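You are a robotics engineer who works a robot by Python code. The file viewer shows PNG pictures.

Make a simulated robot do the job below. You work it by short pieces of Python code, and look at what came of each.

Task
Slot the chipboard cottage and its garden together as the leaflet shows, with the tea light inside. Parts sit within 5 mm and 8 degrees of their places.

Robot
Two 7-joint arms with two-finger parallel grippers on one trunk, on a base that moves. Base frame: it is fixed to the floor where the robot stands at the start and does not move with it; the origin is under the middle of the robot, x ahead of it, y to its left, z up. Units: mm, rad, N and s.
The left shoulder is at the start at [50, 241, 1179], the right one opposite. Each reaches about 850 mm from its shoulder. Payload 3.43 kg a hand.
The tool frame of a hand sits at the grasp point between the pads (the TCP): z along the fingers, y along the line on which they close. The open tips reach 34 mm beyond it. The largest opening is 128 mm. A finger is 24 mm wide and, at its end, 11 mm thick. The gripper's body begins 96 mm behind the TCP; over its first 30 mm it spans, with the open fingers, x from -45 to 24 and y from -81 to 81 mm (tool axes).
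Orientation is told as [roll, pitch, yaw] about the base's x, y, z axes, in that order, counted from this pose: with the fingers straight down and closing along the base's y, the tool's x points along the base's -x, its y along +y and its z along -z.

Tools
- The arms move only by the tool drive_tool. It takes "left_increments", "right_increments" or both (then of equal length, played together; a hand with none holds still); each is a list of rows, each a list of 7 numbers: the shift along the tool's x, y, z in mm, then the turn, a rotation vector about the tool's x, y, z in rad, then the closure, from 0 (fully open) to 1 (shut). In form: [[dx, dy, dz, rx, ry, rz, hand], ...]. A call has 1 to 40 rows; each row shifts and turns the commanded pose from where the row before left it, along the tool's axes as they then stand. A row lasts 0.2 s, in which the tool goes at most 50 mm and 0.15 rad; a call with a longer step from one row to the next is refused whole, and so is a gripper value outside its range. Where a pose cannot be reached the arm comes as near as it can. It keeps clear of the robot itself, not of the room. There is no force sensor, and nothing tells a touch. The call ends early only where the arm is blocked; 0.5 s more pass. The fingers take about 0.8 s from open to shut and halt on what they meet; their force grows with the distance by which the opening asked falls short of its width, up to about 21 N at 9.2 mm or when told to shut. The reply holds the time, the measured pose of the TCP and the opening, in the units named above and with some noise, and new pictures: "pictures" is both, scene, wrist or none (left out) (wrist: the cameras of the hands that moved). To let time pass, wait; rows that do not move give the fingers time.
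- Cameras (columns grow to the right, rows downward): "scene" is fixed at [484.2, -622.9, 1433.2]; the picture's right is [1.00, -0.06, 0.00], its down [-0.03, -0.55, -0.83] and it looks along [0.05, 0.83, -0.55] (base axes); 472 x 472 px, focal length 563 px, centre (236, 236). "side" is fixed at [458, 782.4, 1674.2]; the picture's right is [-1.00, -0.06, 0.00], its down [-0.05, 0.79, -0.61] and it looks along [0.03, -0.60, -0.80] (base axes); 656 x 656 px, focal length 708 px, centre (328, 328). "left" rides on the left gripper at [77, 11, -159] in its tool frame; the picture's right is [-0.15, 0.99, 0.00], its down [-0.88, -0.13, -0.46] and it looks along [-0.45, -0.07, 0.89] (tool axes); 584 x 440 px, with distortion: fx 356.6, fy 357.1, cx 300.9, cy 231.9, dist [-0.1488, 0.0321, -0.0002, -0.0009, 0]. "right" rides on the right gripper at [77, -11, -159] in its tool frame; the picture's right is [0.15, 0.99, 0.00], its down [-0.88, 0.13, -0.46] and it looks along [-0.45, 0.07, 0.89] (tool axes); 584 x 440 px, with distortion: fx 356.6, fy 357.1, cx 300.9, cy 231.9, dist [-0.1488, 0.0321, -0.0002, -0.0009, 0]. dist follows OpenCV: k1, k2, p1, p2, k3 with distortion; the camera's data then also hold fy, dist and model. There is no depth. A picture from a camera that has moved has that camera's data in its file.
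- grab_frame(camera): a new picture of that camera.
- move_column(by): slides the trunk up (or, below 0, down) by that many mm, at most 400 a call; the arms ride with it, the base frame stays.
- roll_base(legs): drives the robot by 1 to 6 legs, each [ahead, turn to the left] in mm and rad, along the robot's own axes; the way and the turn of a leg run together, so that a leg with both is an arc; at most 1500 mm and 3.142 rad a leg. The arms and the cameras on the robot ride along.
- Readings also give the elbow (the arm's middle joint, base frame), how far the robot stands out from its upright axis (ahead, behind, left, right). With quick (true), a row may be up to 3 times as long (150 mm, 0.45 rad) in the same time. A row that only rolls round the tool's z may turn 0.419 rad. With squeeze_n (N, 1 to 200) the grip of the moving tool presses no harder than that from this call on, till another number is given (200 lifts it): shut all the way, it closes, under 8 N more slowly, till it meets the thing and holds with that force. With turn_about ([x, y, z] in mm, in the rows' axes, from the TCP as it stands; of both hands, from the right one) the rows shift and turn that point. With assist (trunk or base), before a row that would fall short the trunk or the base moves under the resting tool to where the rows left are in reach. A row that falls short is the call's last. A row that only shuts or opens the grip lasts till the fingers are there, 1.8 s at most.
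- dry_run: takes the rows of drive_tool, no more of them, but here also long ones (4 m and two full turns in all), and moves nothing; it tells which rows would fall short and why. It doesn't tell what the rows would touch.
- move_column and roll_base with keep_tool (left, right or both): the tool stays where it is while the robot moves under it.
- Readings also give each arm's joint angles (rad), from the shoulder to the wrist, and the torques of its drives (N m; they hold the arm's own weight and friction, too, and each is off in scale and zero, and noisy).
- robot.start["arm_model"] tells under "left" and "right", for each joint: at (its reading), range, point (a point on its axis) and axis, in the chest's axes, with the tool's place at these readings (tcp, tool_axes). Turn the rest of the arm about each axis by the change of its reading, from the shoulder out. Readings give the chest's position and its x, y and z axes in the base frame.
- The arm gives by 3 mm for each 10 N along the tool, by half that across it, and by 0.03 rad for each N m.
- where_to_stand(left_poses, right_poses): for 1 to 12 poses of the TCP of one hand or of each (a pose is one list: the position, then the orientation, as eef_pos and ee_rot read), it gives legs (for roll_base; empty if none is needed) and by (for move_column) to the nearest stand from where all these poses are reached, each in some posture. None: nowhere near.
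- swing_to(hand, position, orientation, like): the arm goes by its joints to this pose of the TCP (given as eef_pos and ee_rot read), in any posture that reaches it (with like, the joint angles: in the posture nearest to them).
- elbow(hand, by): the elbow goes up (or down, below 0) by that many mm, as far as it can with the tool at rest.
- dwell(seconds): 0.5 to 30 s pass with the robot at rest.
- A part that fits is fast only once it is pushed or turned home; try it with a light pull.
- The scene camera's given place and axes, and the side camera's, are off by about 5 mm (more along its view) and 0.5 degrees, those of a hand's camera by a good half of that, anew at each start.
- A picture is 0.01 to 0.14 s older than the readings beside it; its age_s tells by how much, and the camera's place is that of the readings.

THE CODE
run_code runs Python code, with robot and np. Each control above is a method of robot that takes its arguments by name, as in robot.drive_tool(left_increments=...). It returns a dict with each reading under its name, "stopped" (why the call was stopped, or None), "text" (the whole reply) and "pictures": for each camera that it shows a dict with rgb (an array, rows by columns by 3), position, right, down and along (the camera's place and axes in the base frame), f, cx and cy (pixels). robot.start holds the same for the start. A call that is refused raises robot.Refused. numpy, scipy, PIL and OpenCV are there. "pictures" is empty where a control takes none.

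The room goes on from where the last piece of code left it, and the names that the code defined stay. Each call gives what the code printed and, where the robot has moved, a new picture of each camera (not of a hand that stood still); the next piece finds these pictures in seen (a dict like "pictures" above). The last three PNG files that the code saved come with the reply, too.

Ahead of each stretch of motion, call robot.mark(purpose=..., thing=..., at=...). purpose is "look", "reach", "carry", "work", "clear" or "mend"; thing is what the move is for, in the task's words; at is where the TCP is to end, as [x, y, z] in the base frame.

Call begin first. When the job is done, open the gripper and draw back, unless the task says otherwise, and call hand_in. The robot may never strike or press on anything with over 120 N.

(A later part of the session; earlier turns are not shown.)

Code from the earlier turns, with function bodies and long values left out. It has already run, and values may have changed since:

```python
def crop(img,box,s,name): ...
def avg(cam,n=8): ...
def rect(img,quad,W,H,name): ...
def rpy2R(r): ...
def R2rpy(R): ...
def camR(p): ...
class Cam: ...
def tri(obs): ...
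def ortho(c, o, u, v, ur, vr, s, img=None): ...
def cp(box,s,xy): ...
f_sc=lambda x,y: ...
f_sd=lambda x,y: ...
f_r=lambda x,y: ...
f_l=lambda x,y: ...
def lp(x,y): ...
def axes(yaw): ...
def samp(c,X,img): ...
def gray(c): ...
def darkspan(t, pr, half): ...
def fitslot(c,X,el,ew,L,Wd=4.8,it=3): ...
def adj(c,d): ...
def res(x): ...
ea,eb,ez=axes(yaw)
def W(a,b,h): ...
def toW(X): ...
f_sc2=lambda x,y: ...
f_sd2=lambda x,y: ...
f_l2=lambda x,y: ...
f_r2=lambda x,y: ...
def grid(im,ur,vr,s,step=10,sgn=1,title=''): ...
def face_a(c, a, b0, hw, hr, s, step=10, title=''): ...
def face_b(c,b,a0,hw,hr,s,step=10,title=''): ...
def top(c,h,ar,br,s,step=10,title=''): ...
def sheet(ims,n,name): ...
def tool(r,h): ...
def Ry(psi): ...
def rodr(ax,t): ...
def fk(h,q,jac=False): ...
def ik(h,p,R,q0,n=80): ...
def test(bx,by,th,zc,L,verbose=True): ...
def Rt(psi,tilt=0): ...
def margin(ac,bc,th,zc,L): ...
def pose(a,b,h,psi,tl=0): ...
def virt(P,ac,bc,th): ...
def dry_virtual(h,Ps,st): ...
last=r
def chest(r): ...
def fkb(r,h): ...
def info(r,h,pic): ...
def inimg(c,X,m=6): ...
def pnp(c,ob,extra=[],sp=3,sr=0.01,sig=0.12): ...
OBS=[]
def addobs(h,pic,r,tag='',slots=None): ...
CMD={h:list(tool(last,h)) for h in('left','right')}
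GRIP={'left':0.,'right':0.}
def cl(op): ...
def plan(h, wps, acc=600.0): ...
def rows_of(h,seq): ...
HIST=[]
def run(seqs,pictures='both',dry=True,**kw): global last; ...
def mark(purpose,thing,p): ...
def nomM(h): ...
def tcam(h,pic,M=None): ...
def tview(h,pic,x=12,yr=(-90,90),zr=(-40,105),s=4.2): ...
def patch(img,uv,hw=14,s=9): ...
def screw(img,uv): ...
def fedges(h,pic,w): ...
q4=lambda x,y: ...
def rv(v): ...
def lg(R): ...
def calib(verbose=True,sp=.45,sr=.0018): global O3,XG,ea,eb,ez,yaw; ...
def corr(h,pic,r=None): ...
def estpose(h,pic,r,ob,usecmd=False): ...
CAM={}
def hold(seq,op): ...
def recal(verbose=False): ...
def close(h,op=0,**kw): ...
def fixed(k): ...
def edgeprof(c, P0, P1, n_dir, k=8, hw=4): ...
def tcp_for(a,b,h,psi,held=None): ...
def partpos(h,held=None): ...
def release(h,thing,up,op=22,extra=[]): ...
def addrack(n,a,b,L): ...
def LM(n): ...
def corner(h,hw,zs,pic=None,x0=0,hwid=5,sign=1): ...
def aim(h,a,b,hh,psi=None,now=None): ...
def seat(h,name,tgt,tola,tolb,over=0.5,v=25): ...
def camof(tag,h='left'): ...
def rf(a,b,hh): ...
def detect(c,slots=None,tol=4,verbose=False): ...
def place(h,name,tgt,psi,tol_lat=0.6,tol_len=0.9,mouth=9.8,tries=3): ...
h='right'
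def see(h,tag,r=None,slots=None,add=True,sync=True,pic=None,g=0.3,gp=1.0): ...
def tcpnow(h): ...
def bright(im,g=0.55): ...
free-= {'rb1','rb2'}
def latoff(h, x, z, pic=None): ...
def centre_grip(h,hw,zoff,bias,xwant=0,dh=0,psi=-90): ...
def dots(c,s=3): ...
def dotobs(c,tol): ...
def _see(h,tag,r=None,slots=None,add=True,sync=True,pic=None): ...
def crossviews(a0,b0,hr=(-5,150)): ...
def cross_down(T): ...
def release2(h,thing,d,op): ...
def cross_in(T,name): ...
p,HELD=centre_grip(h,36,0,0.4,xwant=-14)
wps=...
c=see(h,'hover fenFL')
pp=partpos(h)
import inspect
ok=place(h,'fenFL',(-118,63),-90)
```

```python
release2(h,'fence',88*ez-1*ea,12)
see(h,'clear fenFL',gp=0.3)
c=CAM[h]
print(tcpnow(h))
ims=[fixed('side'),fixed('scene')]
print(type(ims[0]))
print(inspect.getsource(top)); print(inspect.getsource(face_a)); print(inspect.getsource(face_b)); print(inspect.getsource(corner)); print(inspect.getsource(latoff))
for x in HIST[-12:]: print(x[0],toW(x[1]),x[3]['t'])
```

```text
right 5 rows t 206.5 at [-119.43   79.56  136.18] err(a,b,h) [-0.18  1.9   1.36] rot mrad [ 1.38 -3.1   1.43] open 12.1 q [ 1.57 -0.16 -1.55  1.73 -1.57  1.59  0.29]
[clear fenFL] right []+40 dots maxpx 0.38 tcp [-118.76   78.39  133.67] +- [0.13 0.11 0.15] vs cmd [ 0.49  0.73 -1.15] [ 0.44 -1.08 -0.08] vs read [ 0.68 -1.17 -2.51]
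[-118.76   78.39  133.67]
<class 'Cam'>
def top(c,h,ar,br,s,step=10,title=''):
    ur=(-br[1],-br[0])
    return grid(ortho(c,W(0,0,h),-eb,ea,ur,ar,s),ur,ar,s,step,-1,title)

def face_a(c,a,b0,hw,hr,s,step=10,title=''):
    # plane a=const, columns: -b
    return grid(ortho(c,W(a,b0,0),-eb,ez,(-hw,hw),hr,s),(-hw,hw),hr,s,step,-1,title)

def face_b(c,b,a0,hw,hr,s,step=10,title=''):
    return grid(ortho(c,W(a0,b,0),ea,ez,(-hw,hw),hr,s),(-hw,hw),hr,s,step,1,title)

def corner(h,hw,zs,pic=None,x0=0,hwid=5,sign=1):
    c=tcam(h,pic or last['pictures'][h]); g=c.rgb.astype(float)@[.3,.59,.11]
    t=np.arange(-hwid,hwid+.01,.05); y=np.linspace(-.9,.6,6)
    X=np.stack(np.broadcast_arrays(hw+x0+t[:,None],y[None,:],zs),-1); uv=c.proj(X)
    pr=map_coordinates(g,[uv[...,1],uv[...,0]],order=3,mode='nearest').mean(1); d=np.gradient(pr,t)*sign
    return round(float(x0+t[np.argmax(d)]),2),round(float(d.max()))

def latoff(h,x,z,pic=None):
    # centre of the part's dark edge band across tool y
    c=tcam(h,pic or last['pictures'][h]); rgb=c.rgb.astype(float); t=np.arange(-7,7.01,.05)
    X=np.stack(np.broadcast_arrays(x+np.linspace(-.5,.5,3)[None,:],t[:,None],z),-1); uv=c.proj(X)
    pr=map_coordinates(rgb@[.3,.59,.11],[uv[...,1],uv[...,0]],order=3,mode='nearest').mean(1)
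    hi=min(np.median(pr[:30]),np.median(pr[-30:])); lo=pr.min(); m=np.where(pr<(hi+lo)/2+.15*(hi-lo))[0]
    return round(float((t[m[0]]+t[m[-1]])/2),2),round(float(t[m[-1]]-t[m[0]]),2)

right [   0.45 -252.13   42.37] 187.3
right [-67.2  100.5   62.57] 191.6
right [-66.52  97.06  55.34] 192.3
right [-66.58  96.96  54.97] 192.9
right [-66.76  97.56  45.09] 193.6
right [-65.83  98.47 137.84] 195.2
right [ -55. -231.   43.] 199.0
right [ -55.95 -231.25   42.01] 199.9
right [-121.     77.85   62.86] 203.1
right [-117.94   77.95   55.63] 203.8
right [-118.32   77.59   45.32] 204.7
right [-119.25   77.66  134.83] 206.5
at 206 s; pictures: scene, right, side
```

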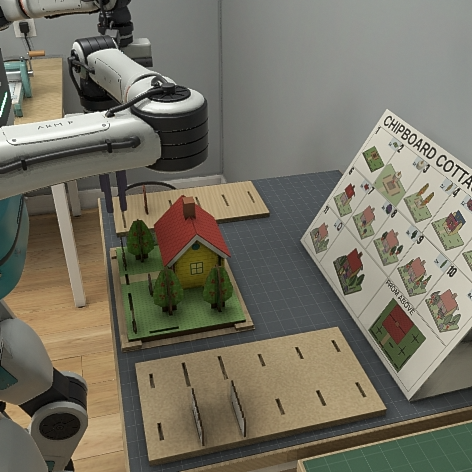

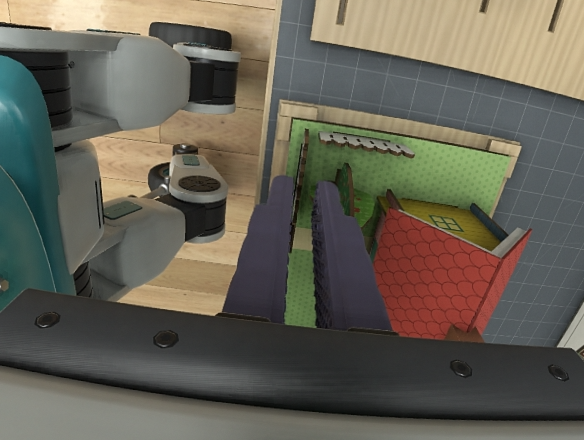

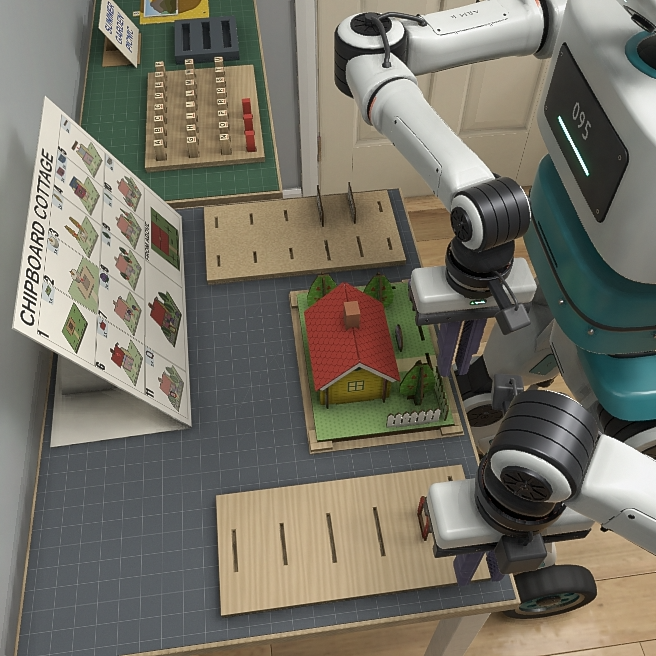

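```python
R=Rt(-90)
pg=W(-55,-335,43)
mark('reach','fence',pg)
run({h:plan(h,[dict(p=W(-106,-150,134),R=R,op=22,r=80),dict(p=W(-55,-335,105),r=28),dict(p=pg,v=110)])})
see(h,'at fence3')
p=tcpnow(h); z=p[2]+3
print(corner(h,36,z,x0=0), latoff(h,34.5,z))
```

```text
right 14 rows t 209.7 at [ -52.2  -334.29   41.78] err(a,b,h) [ 2.8   0.71 -1.22] rot mrad [-2.  -0.   1.8] open 21.9 q [ 1.37  1.22 -1.66  2.18 -1.79  1.38 -0.61]
[at fence3] right []+0 dots maxpx 0.00 tcp [ -52.94 -334.39   41.69] +- [0.67 0.44 0.46] vs cmd [ 2.06  0.61 -1.31] [-1.29 -0.01  1.94] vs read [-0.74 -0.09 -0.09]
(-0.45, 47) (-1.93, 3.25)
at 210 s; pictures: scene, right, side
```

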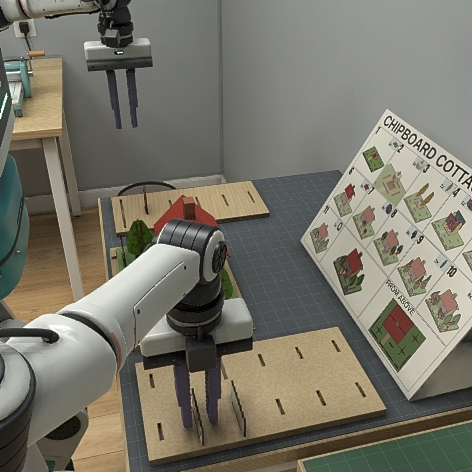

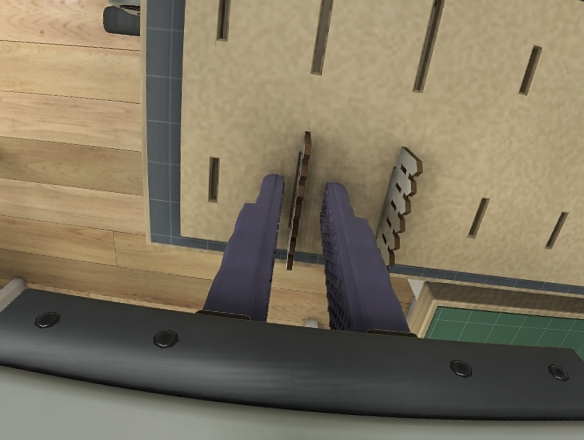

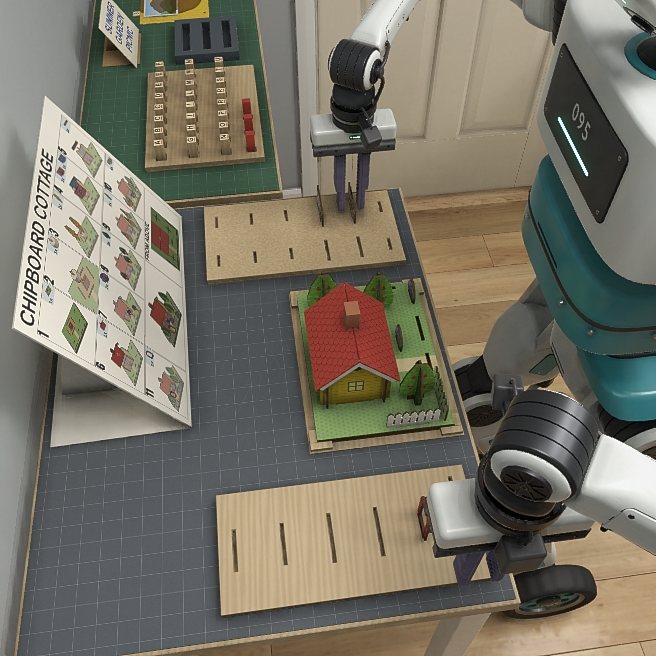

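```python
p,HELD=centre_grip(h,36,0,0.4,xwant=0)
print(p,HELD,partpos(h))
```

```text
part in tool -0.45 -2.25
right 2 rows t 210.6 at [ -55.83 -335.74   40.28] err(a,b,h) [-0.87 -0.95 -1.41] rot mrad [0.  0.  1.8] open 1.8 q [ 1.37  1.23 -1.66  2.19 -1.79  1.38 -0.61]
[grip] right []+0 dots maxpx 0.00 tcp [ -55.89 -335.27   40.48] +- [0.45 0.53 0.44] vs cmd [-0.92 -0.48 -1.21] [-0.12  0.22  1.53] vs read [-0.06  0.47  0.19]
held [-0.85  0.   43.48] band (0.55, 3.1)
[ -55.89 -335.27   40.48] [-0.85  0.   43.48] [ -55.9  -336.12   -3.  ]
at 211 s; pictures: scene, right, side
```

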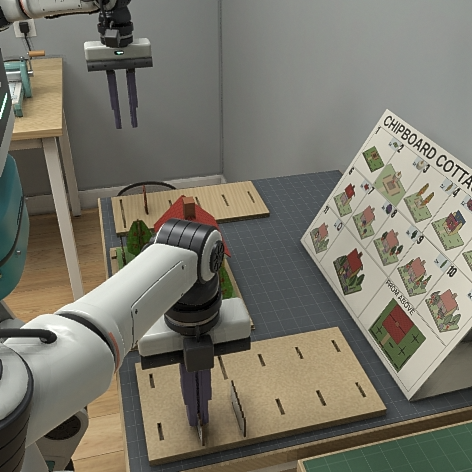

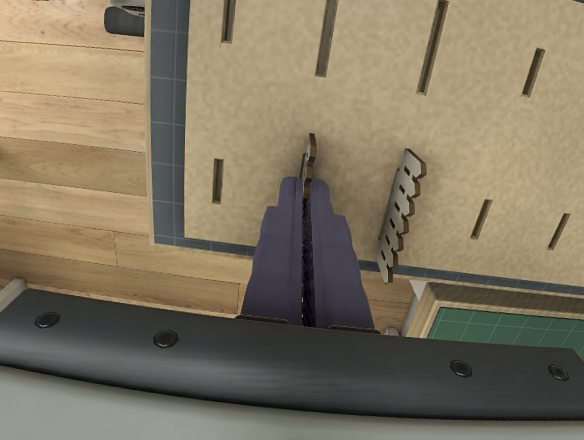

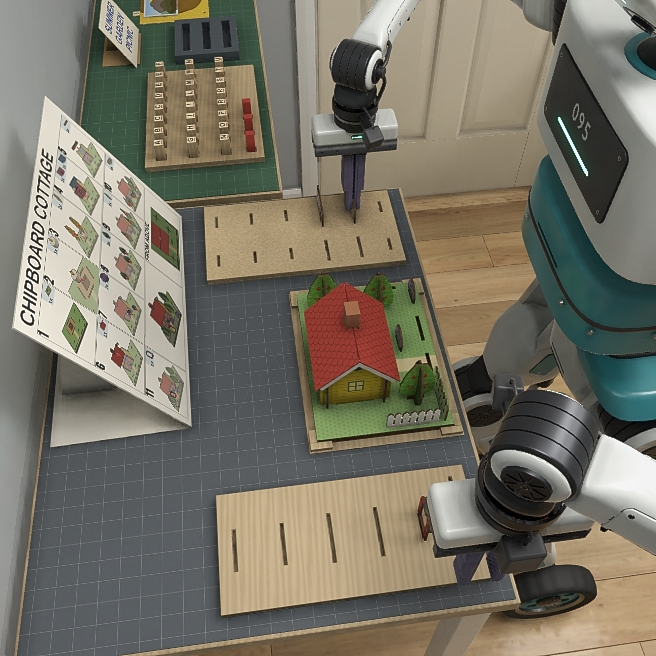

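```python
R=Rt(-90)
mark('carry','fence',tcp_for(-118,-63,0,-90))
p0=CMD[h][0]
run({h:plan(h,[dict(p=p0+55*ez,R=CMD[h][1],r=30,v=150),dict(p=tcp_for(-120,-200,54,-90),R=R,r=60),dict(p=tcp_for(-120,-63,54,-90),r=22),dict(p=tcp_for(-120,-63,17,-90),v=110)])})
see(h,'hover fenFR')
print(partpos(h), corner(h,36,HELD[2],x0=HELD[0]), latoff(h,34,HELD[2]))
```

```text
right 11 rows t 213.2 at [-121.7   -60.78   62.38] err(a,b,h) [-1.7   1.37  1.91] rot mrad [ 0.  -2.   1.8] open 1.8 q [ 1.4   0.3  -1.67  2.15 -1.79  1.54  0.28]
[hover fenFR] right ['arch']+40 dots maxpx 0.36 tcp [-121.71  -61.25   61.36] +- [0.06 0.08 0.11] vs cmd [-1.71  0.9   0.89] [-2.04  0.04  0.09] vs read [-0.01 -0.47 -1.02]
[-121.71  -62.19   17.89] (-0.75, 138) (0.37, 3.35)
at 213 s; pictures: scene, right, side
```

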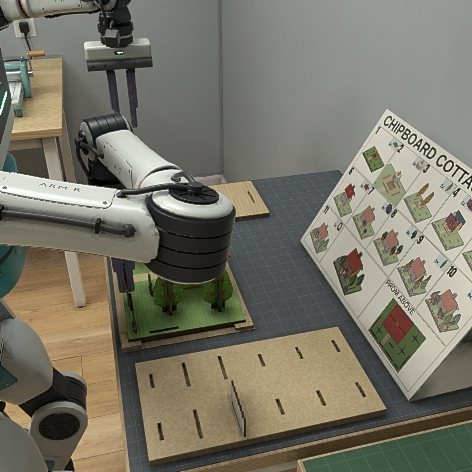

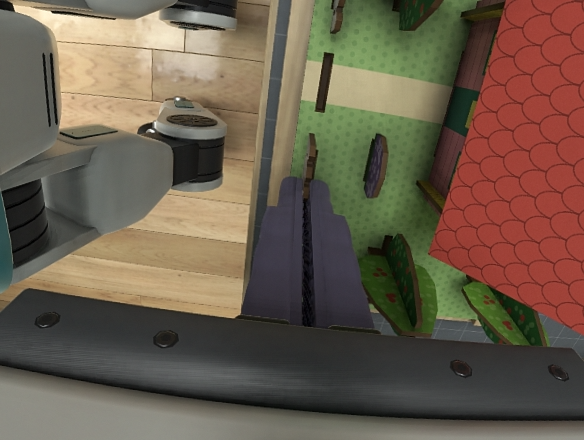

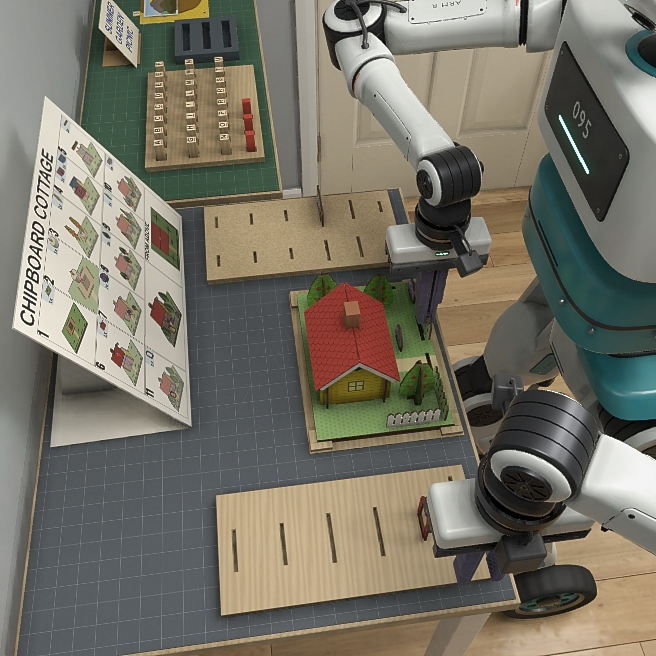

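```python
ok=place(h,'fenFR',(-118,-63),-90)
print(ok, partpos(h), corner(h,36,HELD[2],x0=HELD[0]))
```

```text
right 2 rows t 214.1 at [-118.28  -63.67   53.18] err(a,b,h) [-0.29 -1.59 -0.09] rot mrad [-2.  -2.   1.8] open 1.8 q [ 1.39  0.3  -1.69  2.14 -1.81  1.52  0.26]
[mouth fenFR 0] right ['arch']+40 dots maxpx 0.52 tcp [-117.21  -63.33   53.49] +- [0.05 0.06 0.09] vs cmd [ 0.78 -1.24  0.21] [-0.1  -0.51  0.04] vs read [1.07 0.34 0.3 ]
part [-117.19  -64.19   10.01]
NOT LINED UP
right 1 rows t 214.5 at [-117.53  -60.76   53.58] err(a,b,h) [0.41 1.5  0.7 ] rot mrad [-1.97 -1.85  1.79] open 1.8 q [ 1.39  0.3  -1.69  2.13 -1.81  1.52  0.26]
[mouth fenFR 1] right ['arch']+40 dots maxpx 0.53 tcp [-117.6   -61.61   52.95] +- [0.06 0.07 0.12] vs cmd [0.34 0.65 0.06] [-0.38  2.09  0.61] vs read [-0.08 -0.85 -0.64]
part [-117.69  -62.48    9.47]
right 3 rows t 215.4 at [-118.68  -63.09   43.18] err(a,b,h) [-1.08 -1.48  0.21] rot mrad [-0.86  1.52  2.61] open 1.8 q [ 1.37  0.3  -1.7   2.12 -1.83  1.51  0.25]
[in fenFR] right ['arch']+40 dots maxpx 0.62 tcp [-117.84  -62.07   44.14] +- [0.04 0.05 0.11] vs cmd [-0.23 -0.46  1.17] [-0.7  2.6 -0.2] vs read [0.85 1.02 0.96]
seated at [-117.97  -62.96    0.67]
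True [-117.97  -62.96    0.67] (-0.75, 156)
at 215 s; pictures: scene, right, side
```

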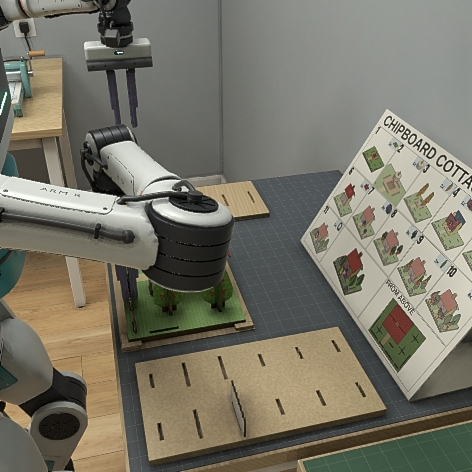

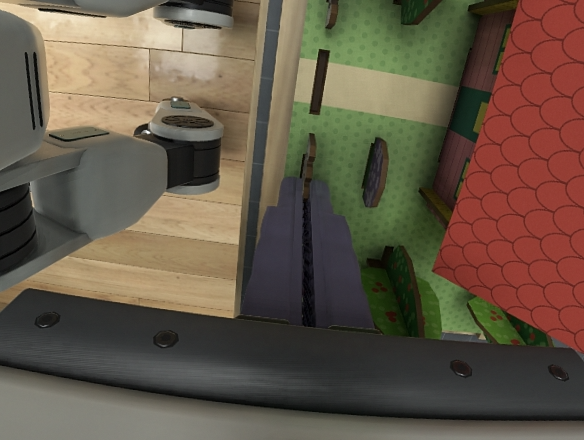

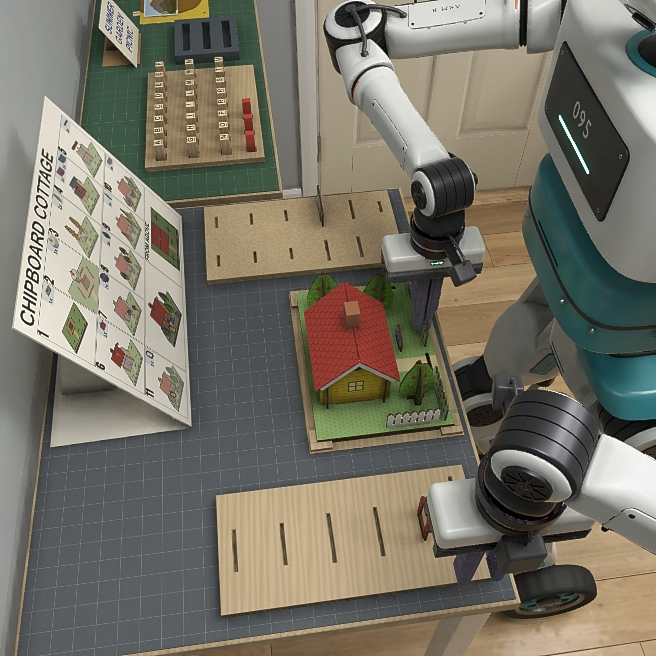

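```python
release2(h,'fence',55*ez-0.5*ea,12)
see(h,'clear fenFR',gp=0.3)
c1=CAM[h]
R=Rt(-90)
pg=W(-1,-328,44)
mark('reach','fence',pg)
run({h:plan(h,[dict(p=W(-116,-205,104),R=R,op=22,r=65),dict(p=W(-1,-328,104),r=28),dict(p=pg,v=110)])})
see(h,'at fence4')
p=tcpnow(h); z=p[2]+3
print(corner(h,36,z,x0=-7), latoff(h,27.5,z))
```

```text
right 5 rows t 217.0 at [-117.22  -61.84   98.18] err(a,b,h) [ 1.11  0.23 -0.96] rot mrad [ 2.35 -1.25  1.66] open 11.9 q [ 1.46  0.3  -1.59  2.17 -1.69  1.59  0.27]
[clear fenFR] right ['arch']+40 dots maxpx 0.44 tcp [-118.26  -62.65   96.29] +- [0.1  0.11 0.13] vs cmd [ 0.07 -0.58 -2.85] [ 2.06 -0.54 -2.14] vs read [-1.04 -0.81 -1.89]
right 11 rows t 219.6 at [   0.28 -329.21   44.78] err(a,b,h) [ 1.28 -1.21  0.78] rot mrad [ 1.  -1.   2.8] open 22.1 q [ 1.39  1.09 -1.63  1.98 -1.74  1.4  -0.68]
[at fence4] right []+0 dots maxpx 0.00 tcp [   0.25 -328.82   44.85] +- [0.43 0.49 0.43] vs cmd [ 1.25 -0.82  0.85] [ 1.4  -0.34  2.69] vs read [-0.03  0.39  0.07]
(-6.15, 131) (-0.28, 3.35)
at 220 s; pictures: scene, right, side
```

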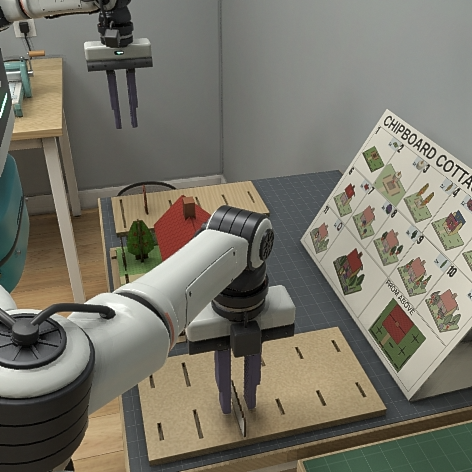

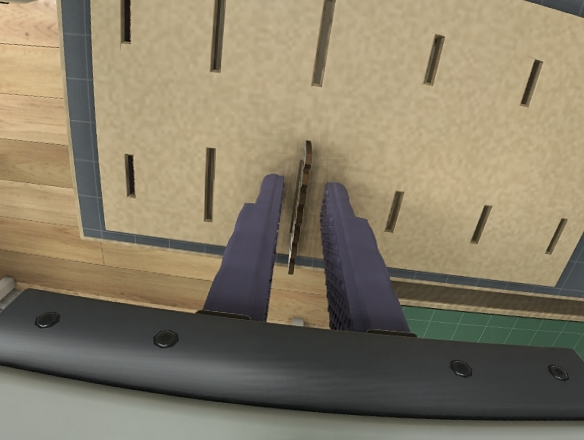

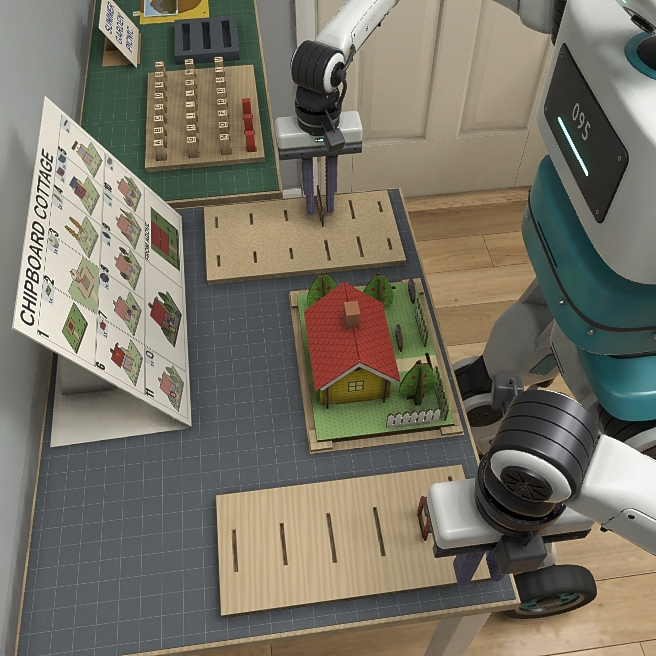

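```python
p,HELD=centre_grip(h,36,0,0.4,xwant=-7)
mark('carry','fence',tcp_for(-73,-147,0,0))
p0=CMD[h][0]
run({h:plan(h,[dict(p=p0+45*ez,R=CMD[h][1],r=22,v=150),dict(p=tcp_for(-70,-195,44,0),R=Rt(0),r=30),dict(p=tcp_for(-73,-151,17,0),v=130)])})
see(h,'hover fenR')
print(partpos(h), corner(h,36,HELD[2],x0=HELD[0]), latoff(h,34+HELD[0],HELD[2]))
```

```text
part in tool -6.15 -0.8500000000000001
right 2 rows t 220.2 at [  -0.66 -327.2    45.18] err(a,b,h) [-0.15  0.86  0.33] rot mrad [ 0.  -1.   2.8] open 1.9 q [ 1.39  1.09 -1.63  1.99 -1.74  1.4  -0.68]
[grip] right []+0 dots maxpx 0.00 tcp [  -0.62 -327.43   45.1 ] +- [0.42 0.44 0.42] vs cmd [-0.1   0.63  0.24] [-0.01  0.45  0.95] vs read [ 0.05 -0.23 -0.09]
held [-8.   0.  48.1] band (0.7, 3.2)
right 16 rows t 223.8 at [ -80.04 -151.57   63.98] err(a,b,h) [ 0.96 -0.57 -1.11] rot mrad [2. 0. 0.] open 2.3 q [ 1.45  0.64 -1.67  2.22 -1.76  1.49 -1.56]
[hover fenR] right ['arch']+40 dots maxpx 0.50 tcp [ -81.28 -150.97   63.12] +- [0.07 0.04 0.2 ] vs cmd [-0.28  0.03 -1.98] [-2.26 -1.12 -3.67] vs read [-1.24  0.6  -0.87]
[ -73.23 -151.1    15.03] (-7.9, 91) (0.75, 2.3)
at 224 s; pictures: scene, right, side
```

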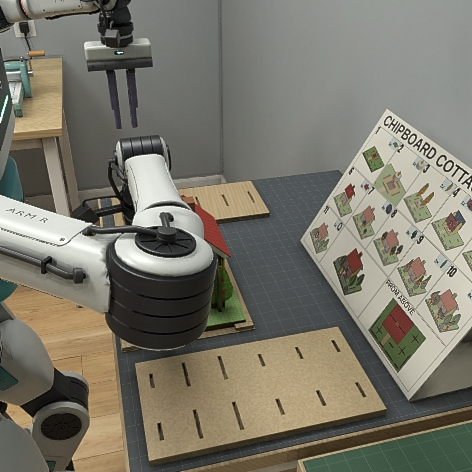

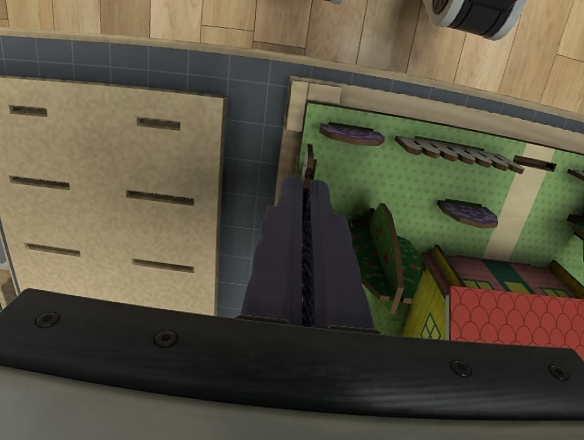

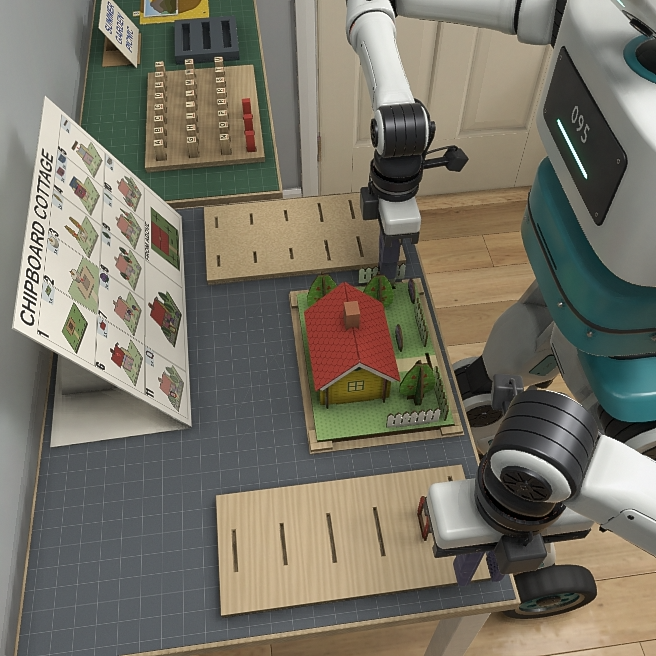

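```python
ok=place(h,'fenR',(-73,-147),0)
print(ok, partpos(h), corner(h,36,HELD[2],x0=HELD[0]))
```

```text
right 2 rows t 224.6 at [ -80.66 -145.75   58.58] err(a,b,h) [0.38 1.15 0.7 ] rot mrad [4. 0. 0.] open 2.3 q [ 1.44  0.62 -1.68  2.21 -1.77  1.49 -1.55]
[mouth fenR 0] right ['arch']+40 dots maxpx 0.51 tcp [ -80.68 -146.33   58.02] +- [0.07 0.04 0.18] vs cmd [0.36 0.57 0.14] [-0.1  -0.93 -4.84] vs read [-0.02 -0.58 -0.56]
part [ -72.64 -146.38    9.94]
NOT LINED UP
right 1 rows t 225.3 at [ -80.75 -146.24   57.48] err(a,b,h) [0.25 0.65 0.06] rot mrad [ 4.03  0.27 -0.54] open 2.3 q [ 1.44  0.62 -1.68  2.21 -1.77  1.49 -1.55]
[mouth fenR 1] right ['arch']+40 dots maxpx 0.62 tcp [ -81.74 -146.99   57.35] +- [0.08 0.04 0.18] vs cmd [-0.73 -0.1  -0.07] [ 2.23  0.27 -2.6 ] vs read [-0.98 -0.75 -0.13]
part [ -73.74 -146.92    9.26]
right 3 rows t 226.1 at [ -80.81 -146.54   49.48] err(a,b,h) [0.93 0.45 1.89] rot mrad [1.36 0.2  2.24] open 2.3 q [ 1.42  0.62 -1.69  2.2  -1.8   1.48 -1.55]
[in fenR] right ['arch']+40 dots maxpx 0.65 tcp [ -81.07 -147.03   48.7 ] +- [0.08 0.04 0.19] vs cmd [ 0.66 -0.04  1.11] [-1.   -0.35 -1.69] vs read [-0.26 -0.49 -0.78]
seated at [ -73.05 -147.08    0.61]
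True [ -73.05 -147.08    0.61] (-7.95, 76)
at 226 s; pictures: scene, right, side
```

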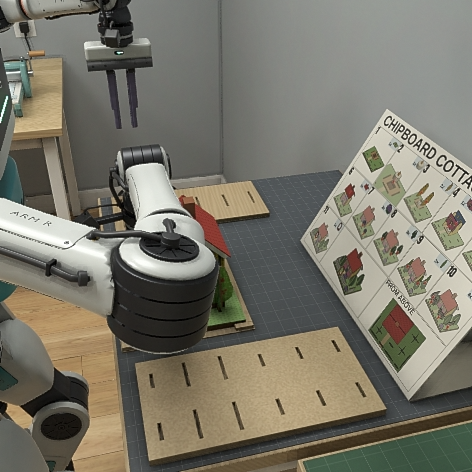

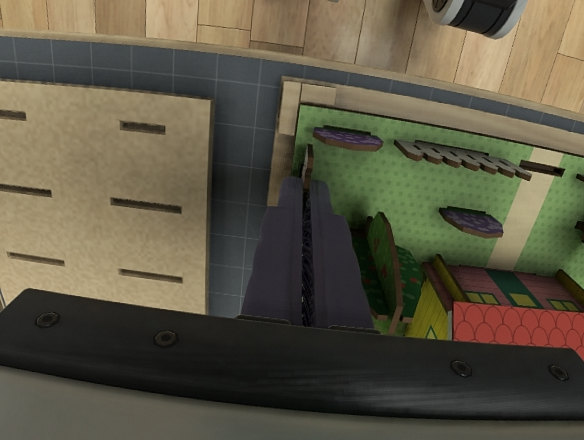

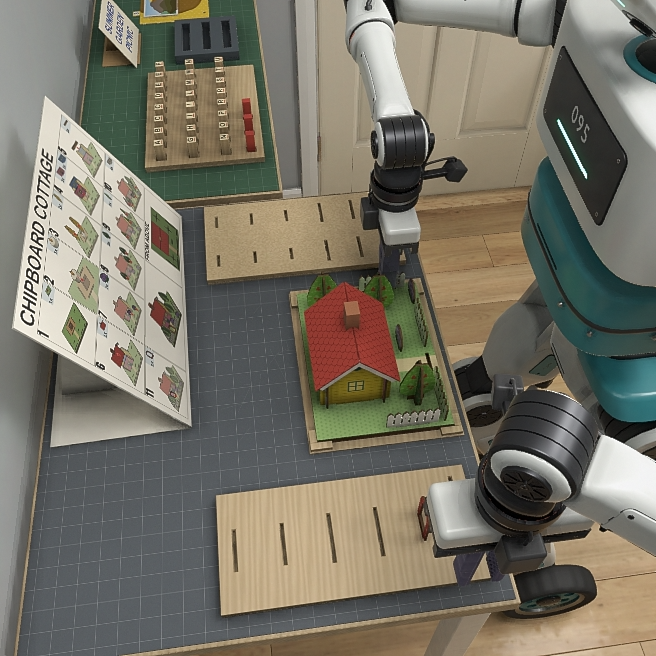

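```python
pk=W(-100,-310,170)
mark('clear','fence',pk)
p0=CMD[h][0]
run({h:[(CMD[h][0],CMD[h][1],cl(12))]+plan(h,[dict(p=p0+62*ez-1*eb,op=12,r=25),dict(p=pk,R=Rt(0),op=40)])})
see(h,'parked right',gp=0.3)
rl=robot.grab_frame(camera='left')
print(rl.keys())
print(toW(CMD['left'][0]), GRIP['left'])
from PIL import Image
Image.fromarray(rl['pictures']['left']['rgb']).resize((1168,880),Image.BICUBIC).save('a.png')
```

```text
right 8 rows t 228.4 at [ -99.29 -308.95  169.98] err(a,b,h) [ 0.71  1.05 -0.02] rot mrad [ 8.   -5.   -0.98] open 40.0 q [ 1.61  1.27 -1.46  2.4  -1.45  1.66 -2.03]
[parked right] right []+40 dots maxpx 0.31 tcp [ -99.77 -309.62  169.3 ] +- [0.24 0.18 0.26] vs cmd [ 0.23  0.38 -0.7 ] [ 4.76 -3.71 -3.23] vs read [-0.49 -0.68 -0.68]
dict_keys(['stopped', 'text', 'taken', 'pictures'])
[-69.96 349.95 180.35] 0.828125
at 228 s; pictures: scene, right, side, a.png
```

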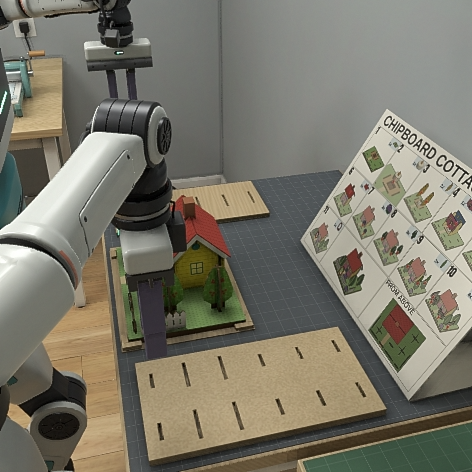

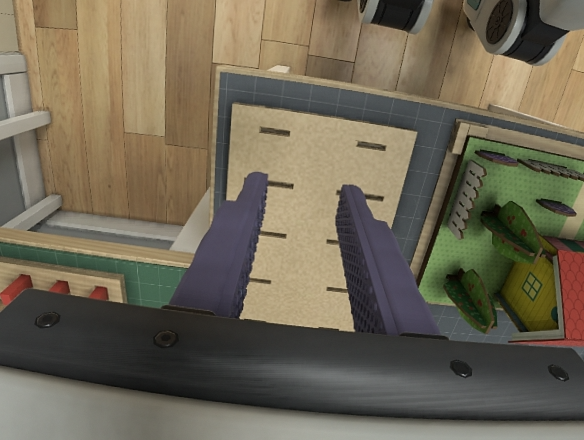

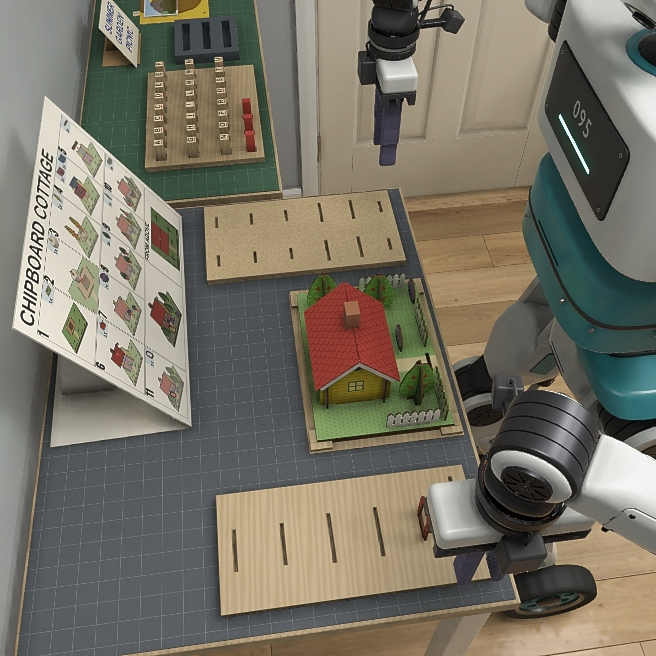

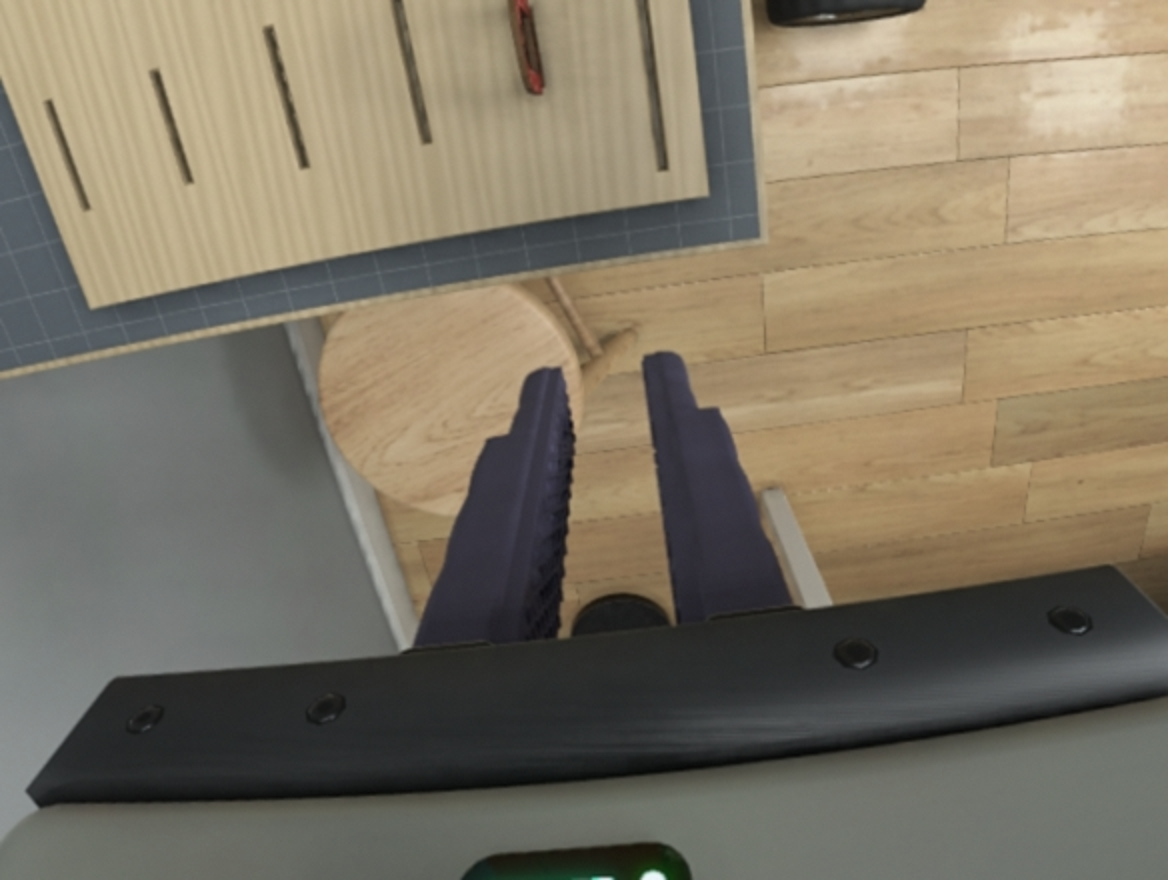

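```python
cand=[]
for o in OBS:
    if o['h']!='left': continue
    try:
        p,R,c,sd,e=estpose('left',o['pic'],o['r'],o['ob'])
    except Exception as ex:
        continue
    X=np.array([W(-55,240+db,hh) for db in(-22,22) for hh in(-3,58)])
    uv=c.proj(X)
    if (uv[:,0]>0).all() and (uv[:,0]<584).all() and (uv[:,1]>0).all() and (uv[:,1]<300).all():
        import cv2
        ar=cv2.contourArea(uv[[0,1,3,2]].astype(np.float32))
        cand.append((ar,o['tag'],c))
cand.sort(key=lambda x:-x[0])
print([(round(a),t) for a,t,c in cand])
ims=[face_a(c,-55,240,32,(-10,70),6,10,t) for a,t,c in cand[:4]]
sheet(ims,4,'a.png')
print(SLOTS.keys() if 'SLOTS' in globals() else None)
```

```text
[(3718, 'grip blue'), (3698, 'at blue'), (2905, 'at beam'), (1681, 'at pink'), (1678, 'grip pink'), (362, 'start'), (308, 'clear gabL'), (117, 'rolled')]
None
at 228 s; pictures: a.png
```

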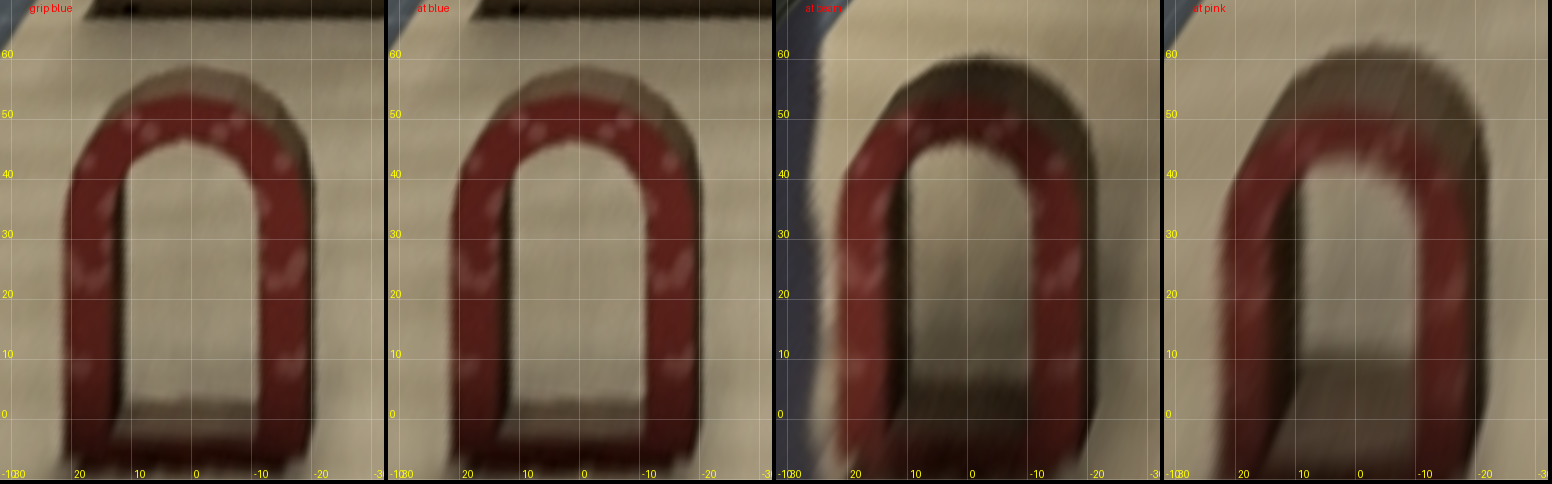

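```python
h='left'; R=Rt(90)
pg=W(-55,246,47)
mark('reach','arch',pg)
run({h:plan(h,[dict(p=W(-55,246,128),R=R,op=22,r=28),dict(p=pg,v=110)])})
see(h,'at arch')
p=tcpnow(h); z=p[2]+3
print(corner(h,20,z,x0=6), latoff(h,24.5,z), latoff(h,26,z-15), latoff(h,26,z-30))
Image.fromarray(last['pictures'][h]['rgb'][60:260,200:400]).resize((1000,1000),Image.BICUBIC).save('a.png')
```

```text
left 8 rows t 230.3 at [-55.96 245.73  46.78] err(a,b,h) [-0.96 -0.27 -0.22] rot mrad [-2.99  4.01 -4.8 ] open 22.1 q [ 1.51  1.23 -1.82  2.23 -1.78  1.34 -0.53]
[at arch] left ['rw2', 'rw1', 'rg1', 'rbm']+0 dots maxpx 0.22 tcp [-56.73 245.55  47.07] +- [0.09 0.09 0.15] vs cmd [-1.73 -0.45  0.07] [-3.7   0.33 -3.47] vs read [-0.76 -0.18  0.28]
(2.7, 33) (-2.33, 2.95) (-1.23, 4.65) (-0.55, 5.5)
at 230 s; pictures: scene, left, side, a.png
```

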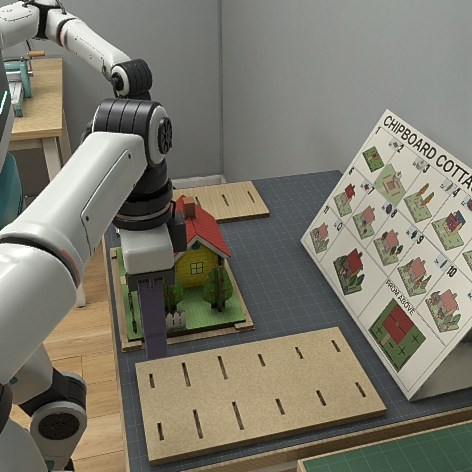

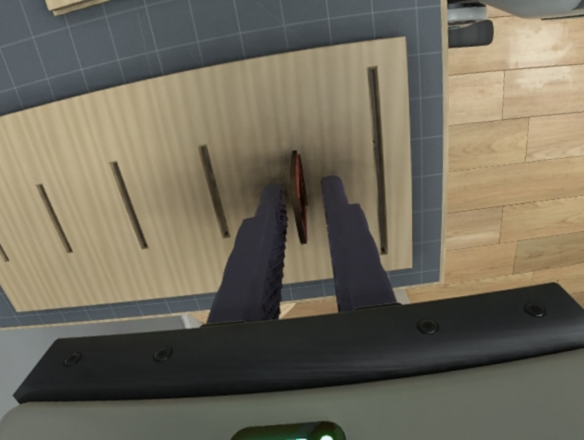

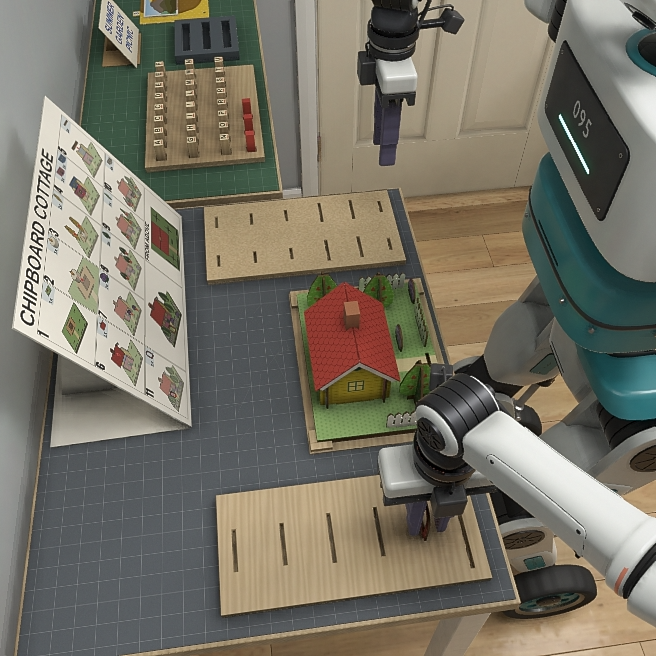

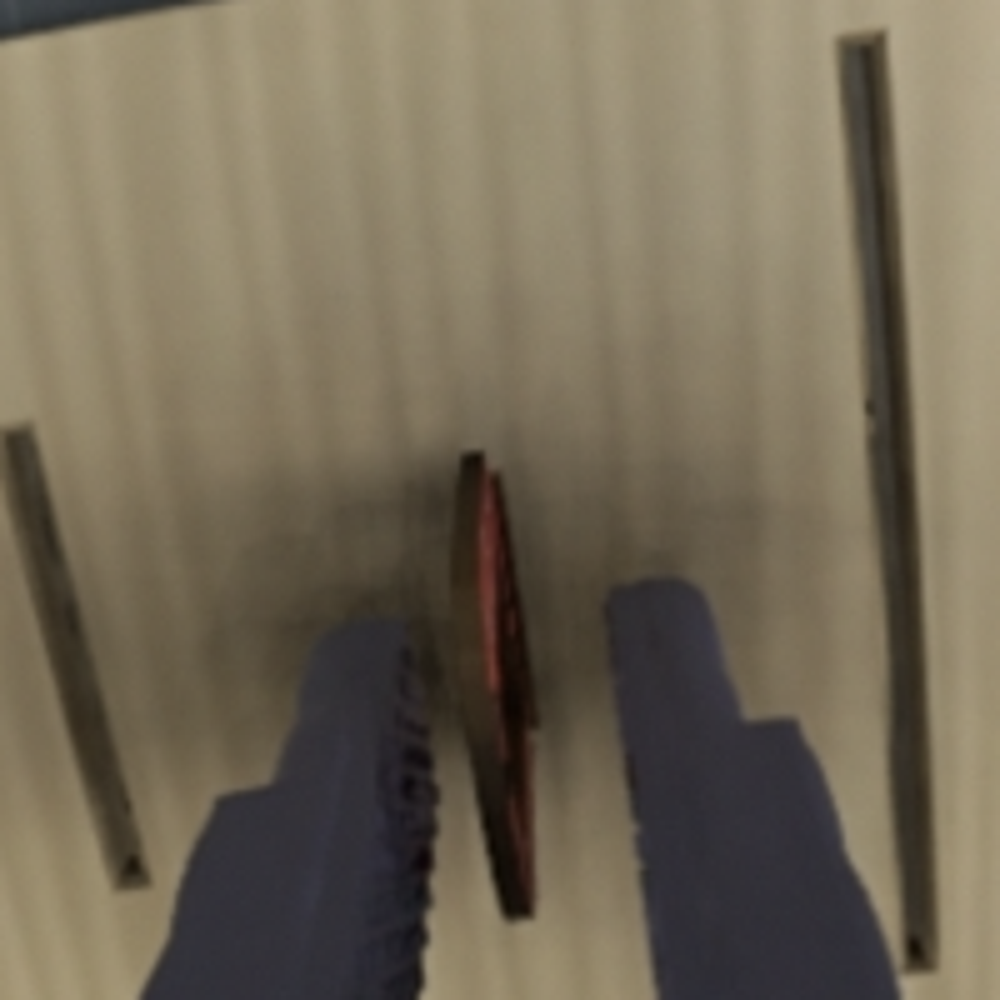

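```python
R=Rt(90)
run({h:hold(plan(h,[dict(p=CMD[h][0]+R@[0,-1.7,0],R=R,v=30)]),0)})
see(h,'grip arch')
p=tcpnow(h); z=p[2]+3
print(p,last['left_opening'],corner(h,20,z,x0=5.5), latoff(h,24,z))
c=tcam(h,last['pictures'][h])
im=Image.fromarray(last['pictures'][h]['rgb'][120:220,250:350]).resize((1000,1000),Image.BICUBIC)
from PIL import ImageDraw
d=ImageDraw.Draw(im)
x0=p[1]-240
for X in ([x0+20,-1.5,z],[x0+20,1.5,z],[x0+20,-1.5,z-40],[x0+20,1.5,z-40]):
    u,v=c.proj(np.array(X)); u=(u-250+.5)*10; v=(v-120+.5)*10; d.ellipse([u-4,v-4,u+4,v+4],fill='yellow')
im.save('a.png')
```

```text
left 2 rows t 231.2 at [-55.18 243.95  46.88] err(a,b,h) [-0.15 -1.6  -0.18] rot mrad [1.   0.   1.21] open 2.9 q [ 1.51  1.22 -1.82  2.23 -1.78  1.34 -0.52]
[grip arch] left ['rw2', 'rw1', 'rg1', 'rbm']+0 dots maxpx 0.17 tcp [-54.61 244.45  46.65] +- [0.08 0.09 0.15] vs cmd [ 0.42 -1.1  -0.41] [ 1.13 -1.25  1.86] vs read [ 0.57  0.5  -0.23]
[-54.61 244.45  46.65] 2.9 (4.3, 71) (-0.05, 3.1)
at 231 s; pictures: scene, left, side, a.png
```

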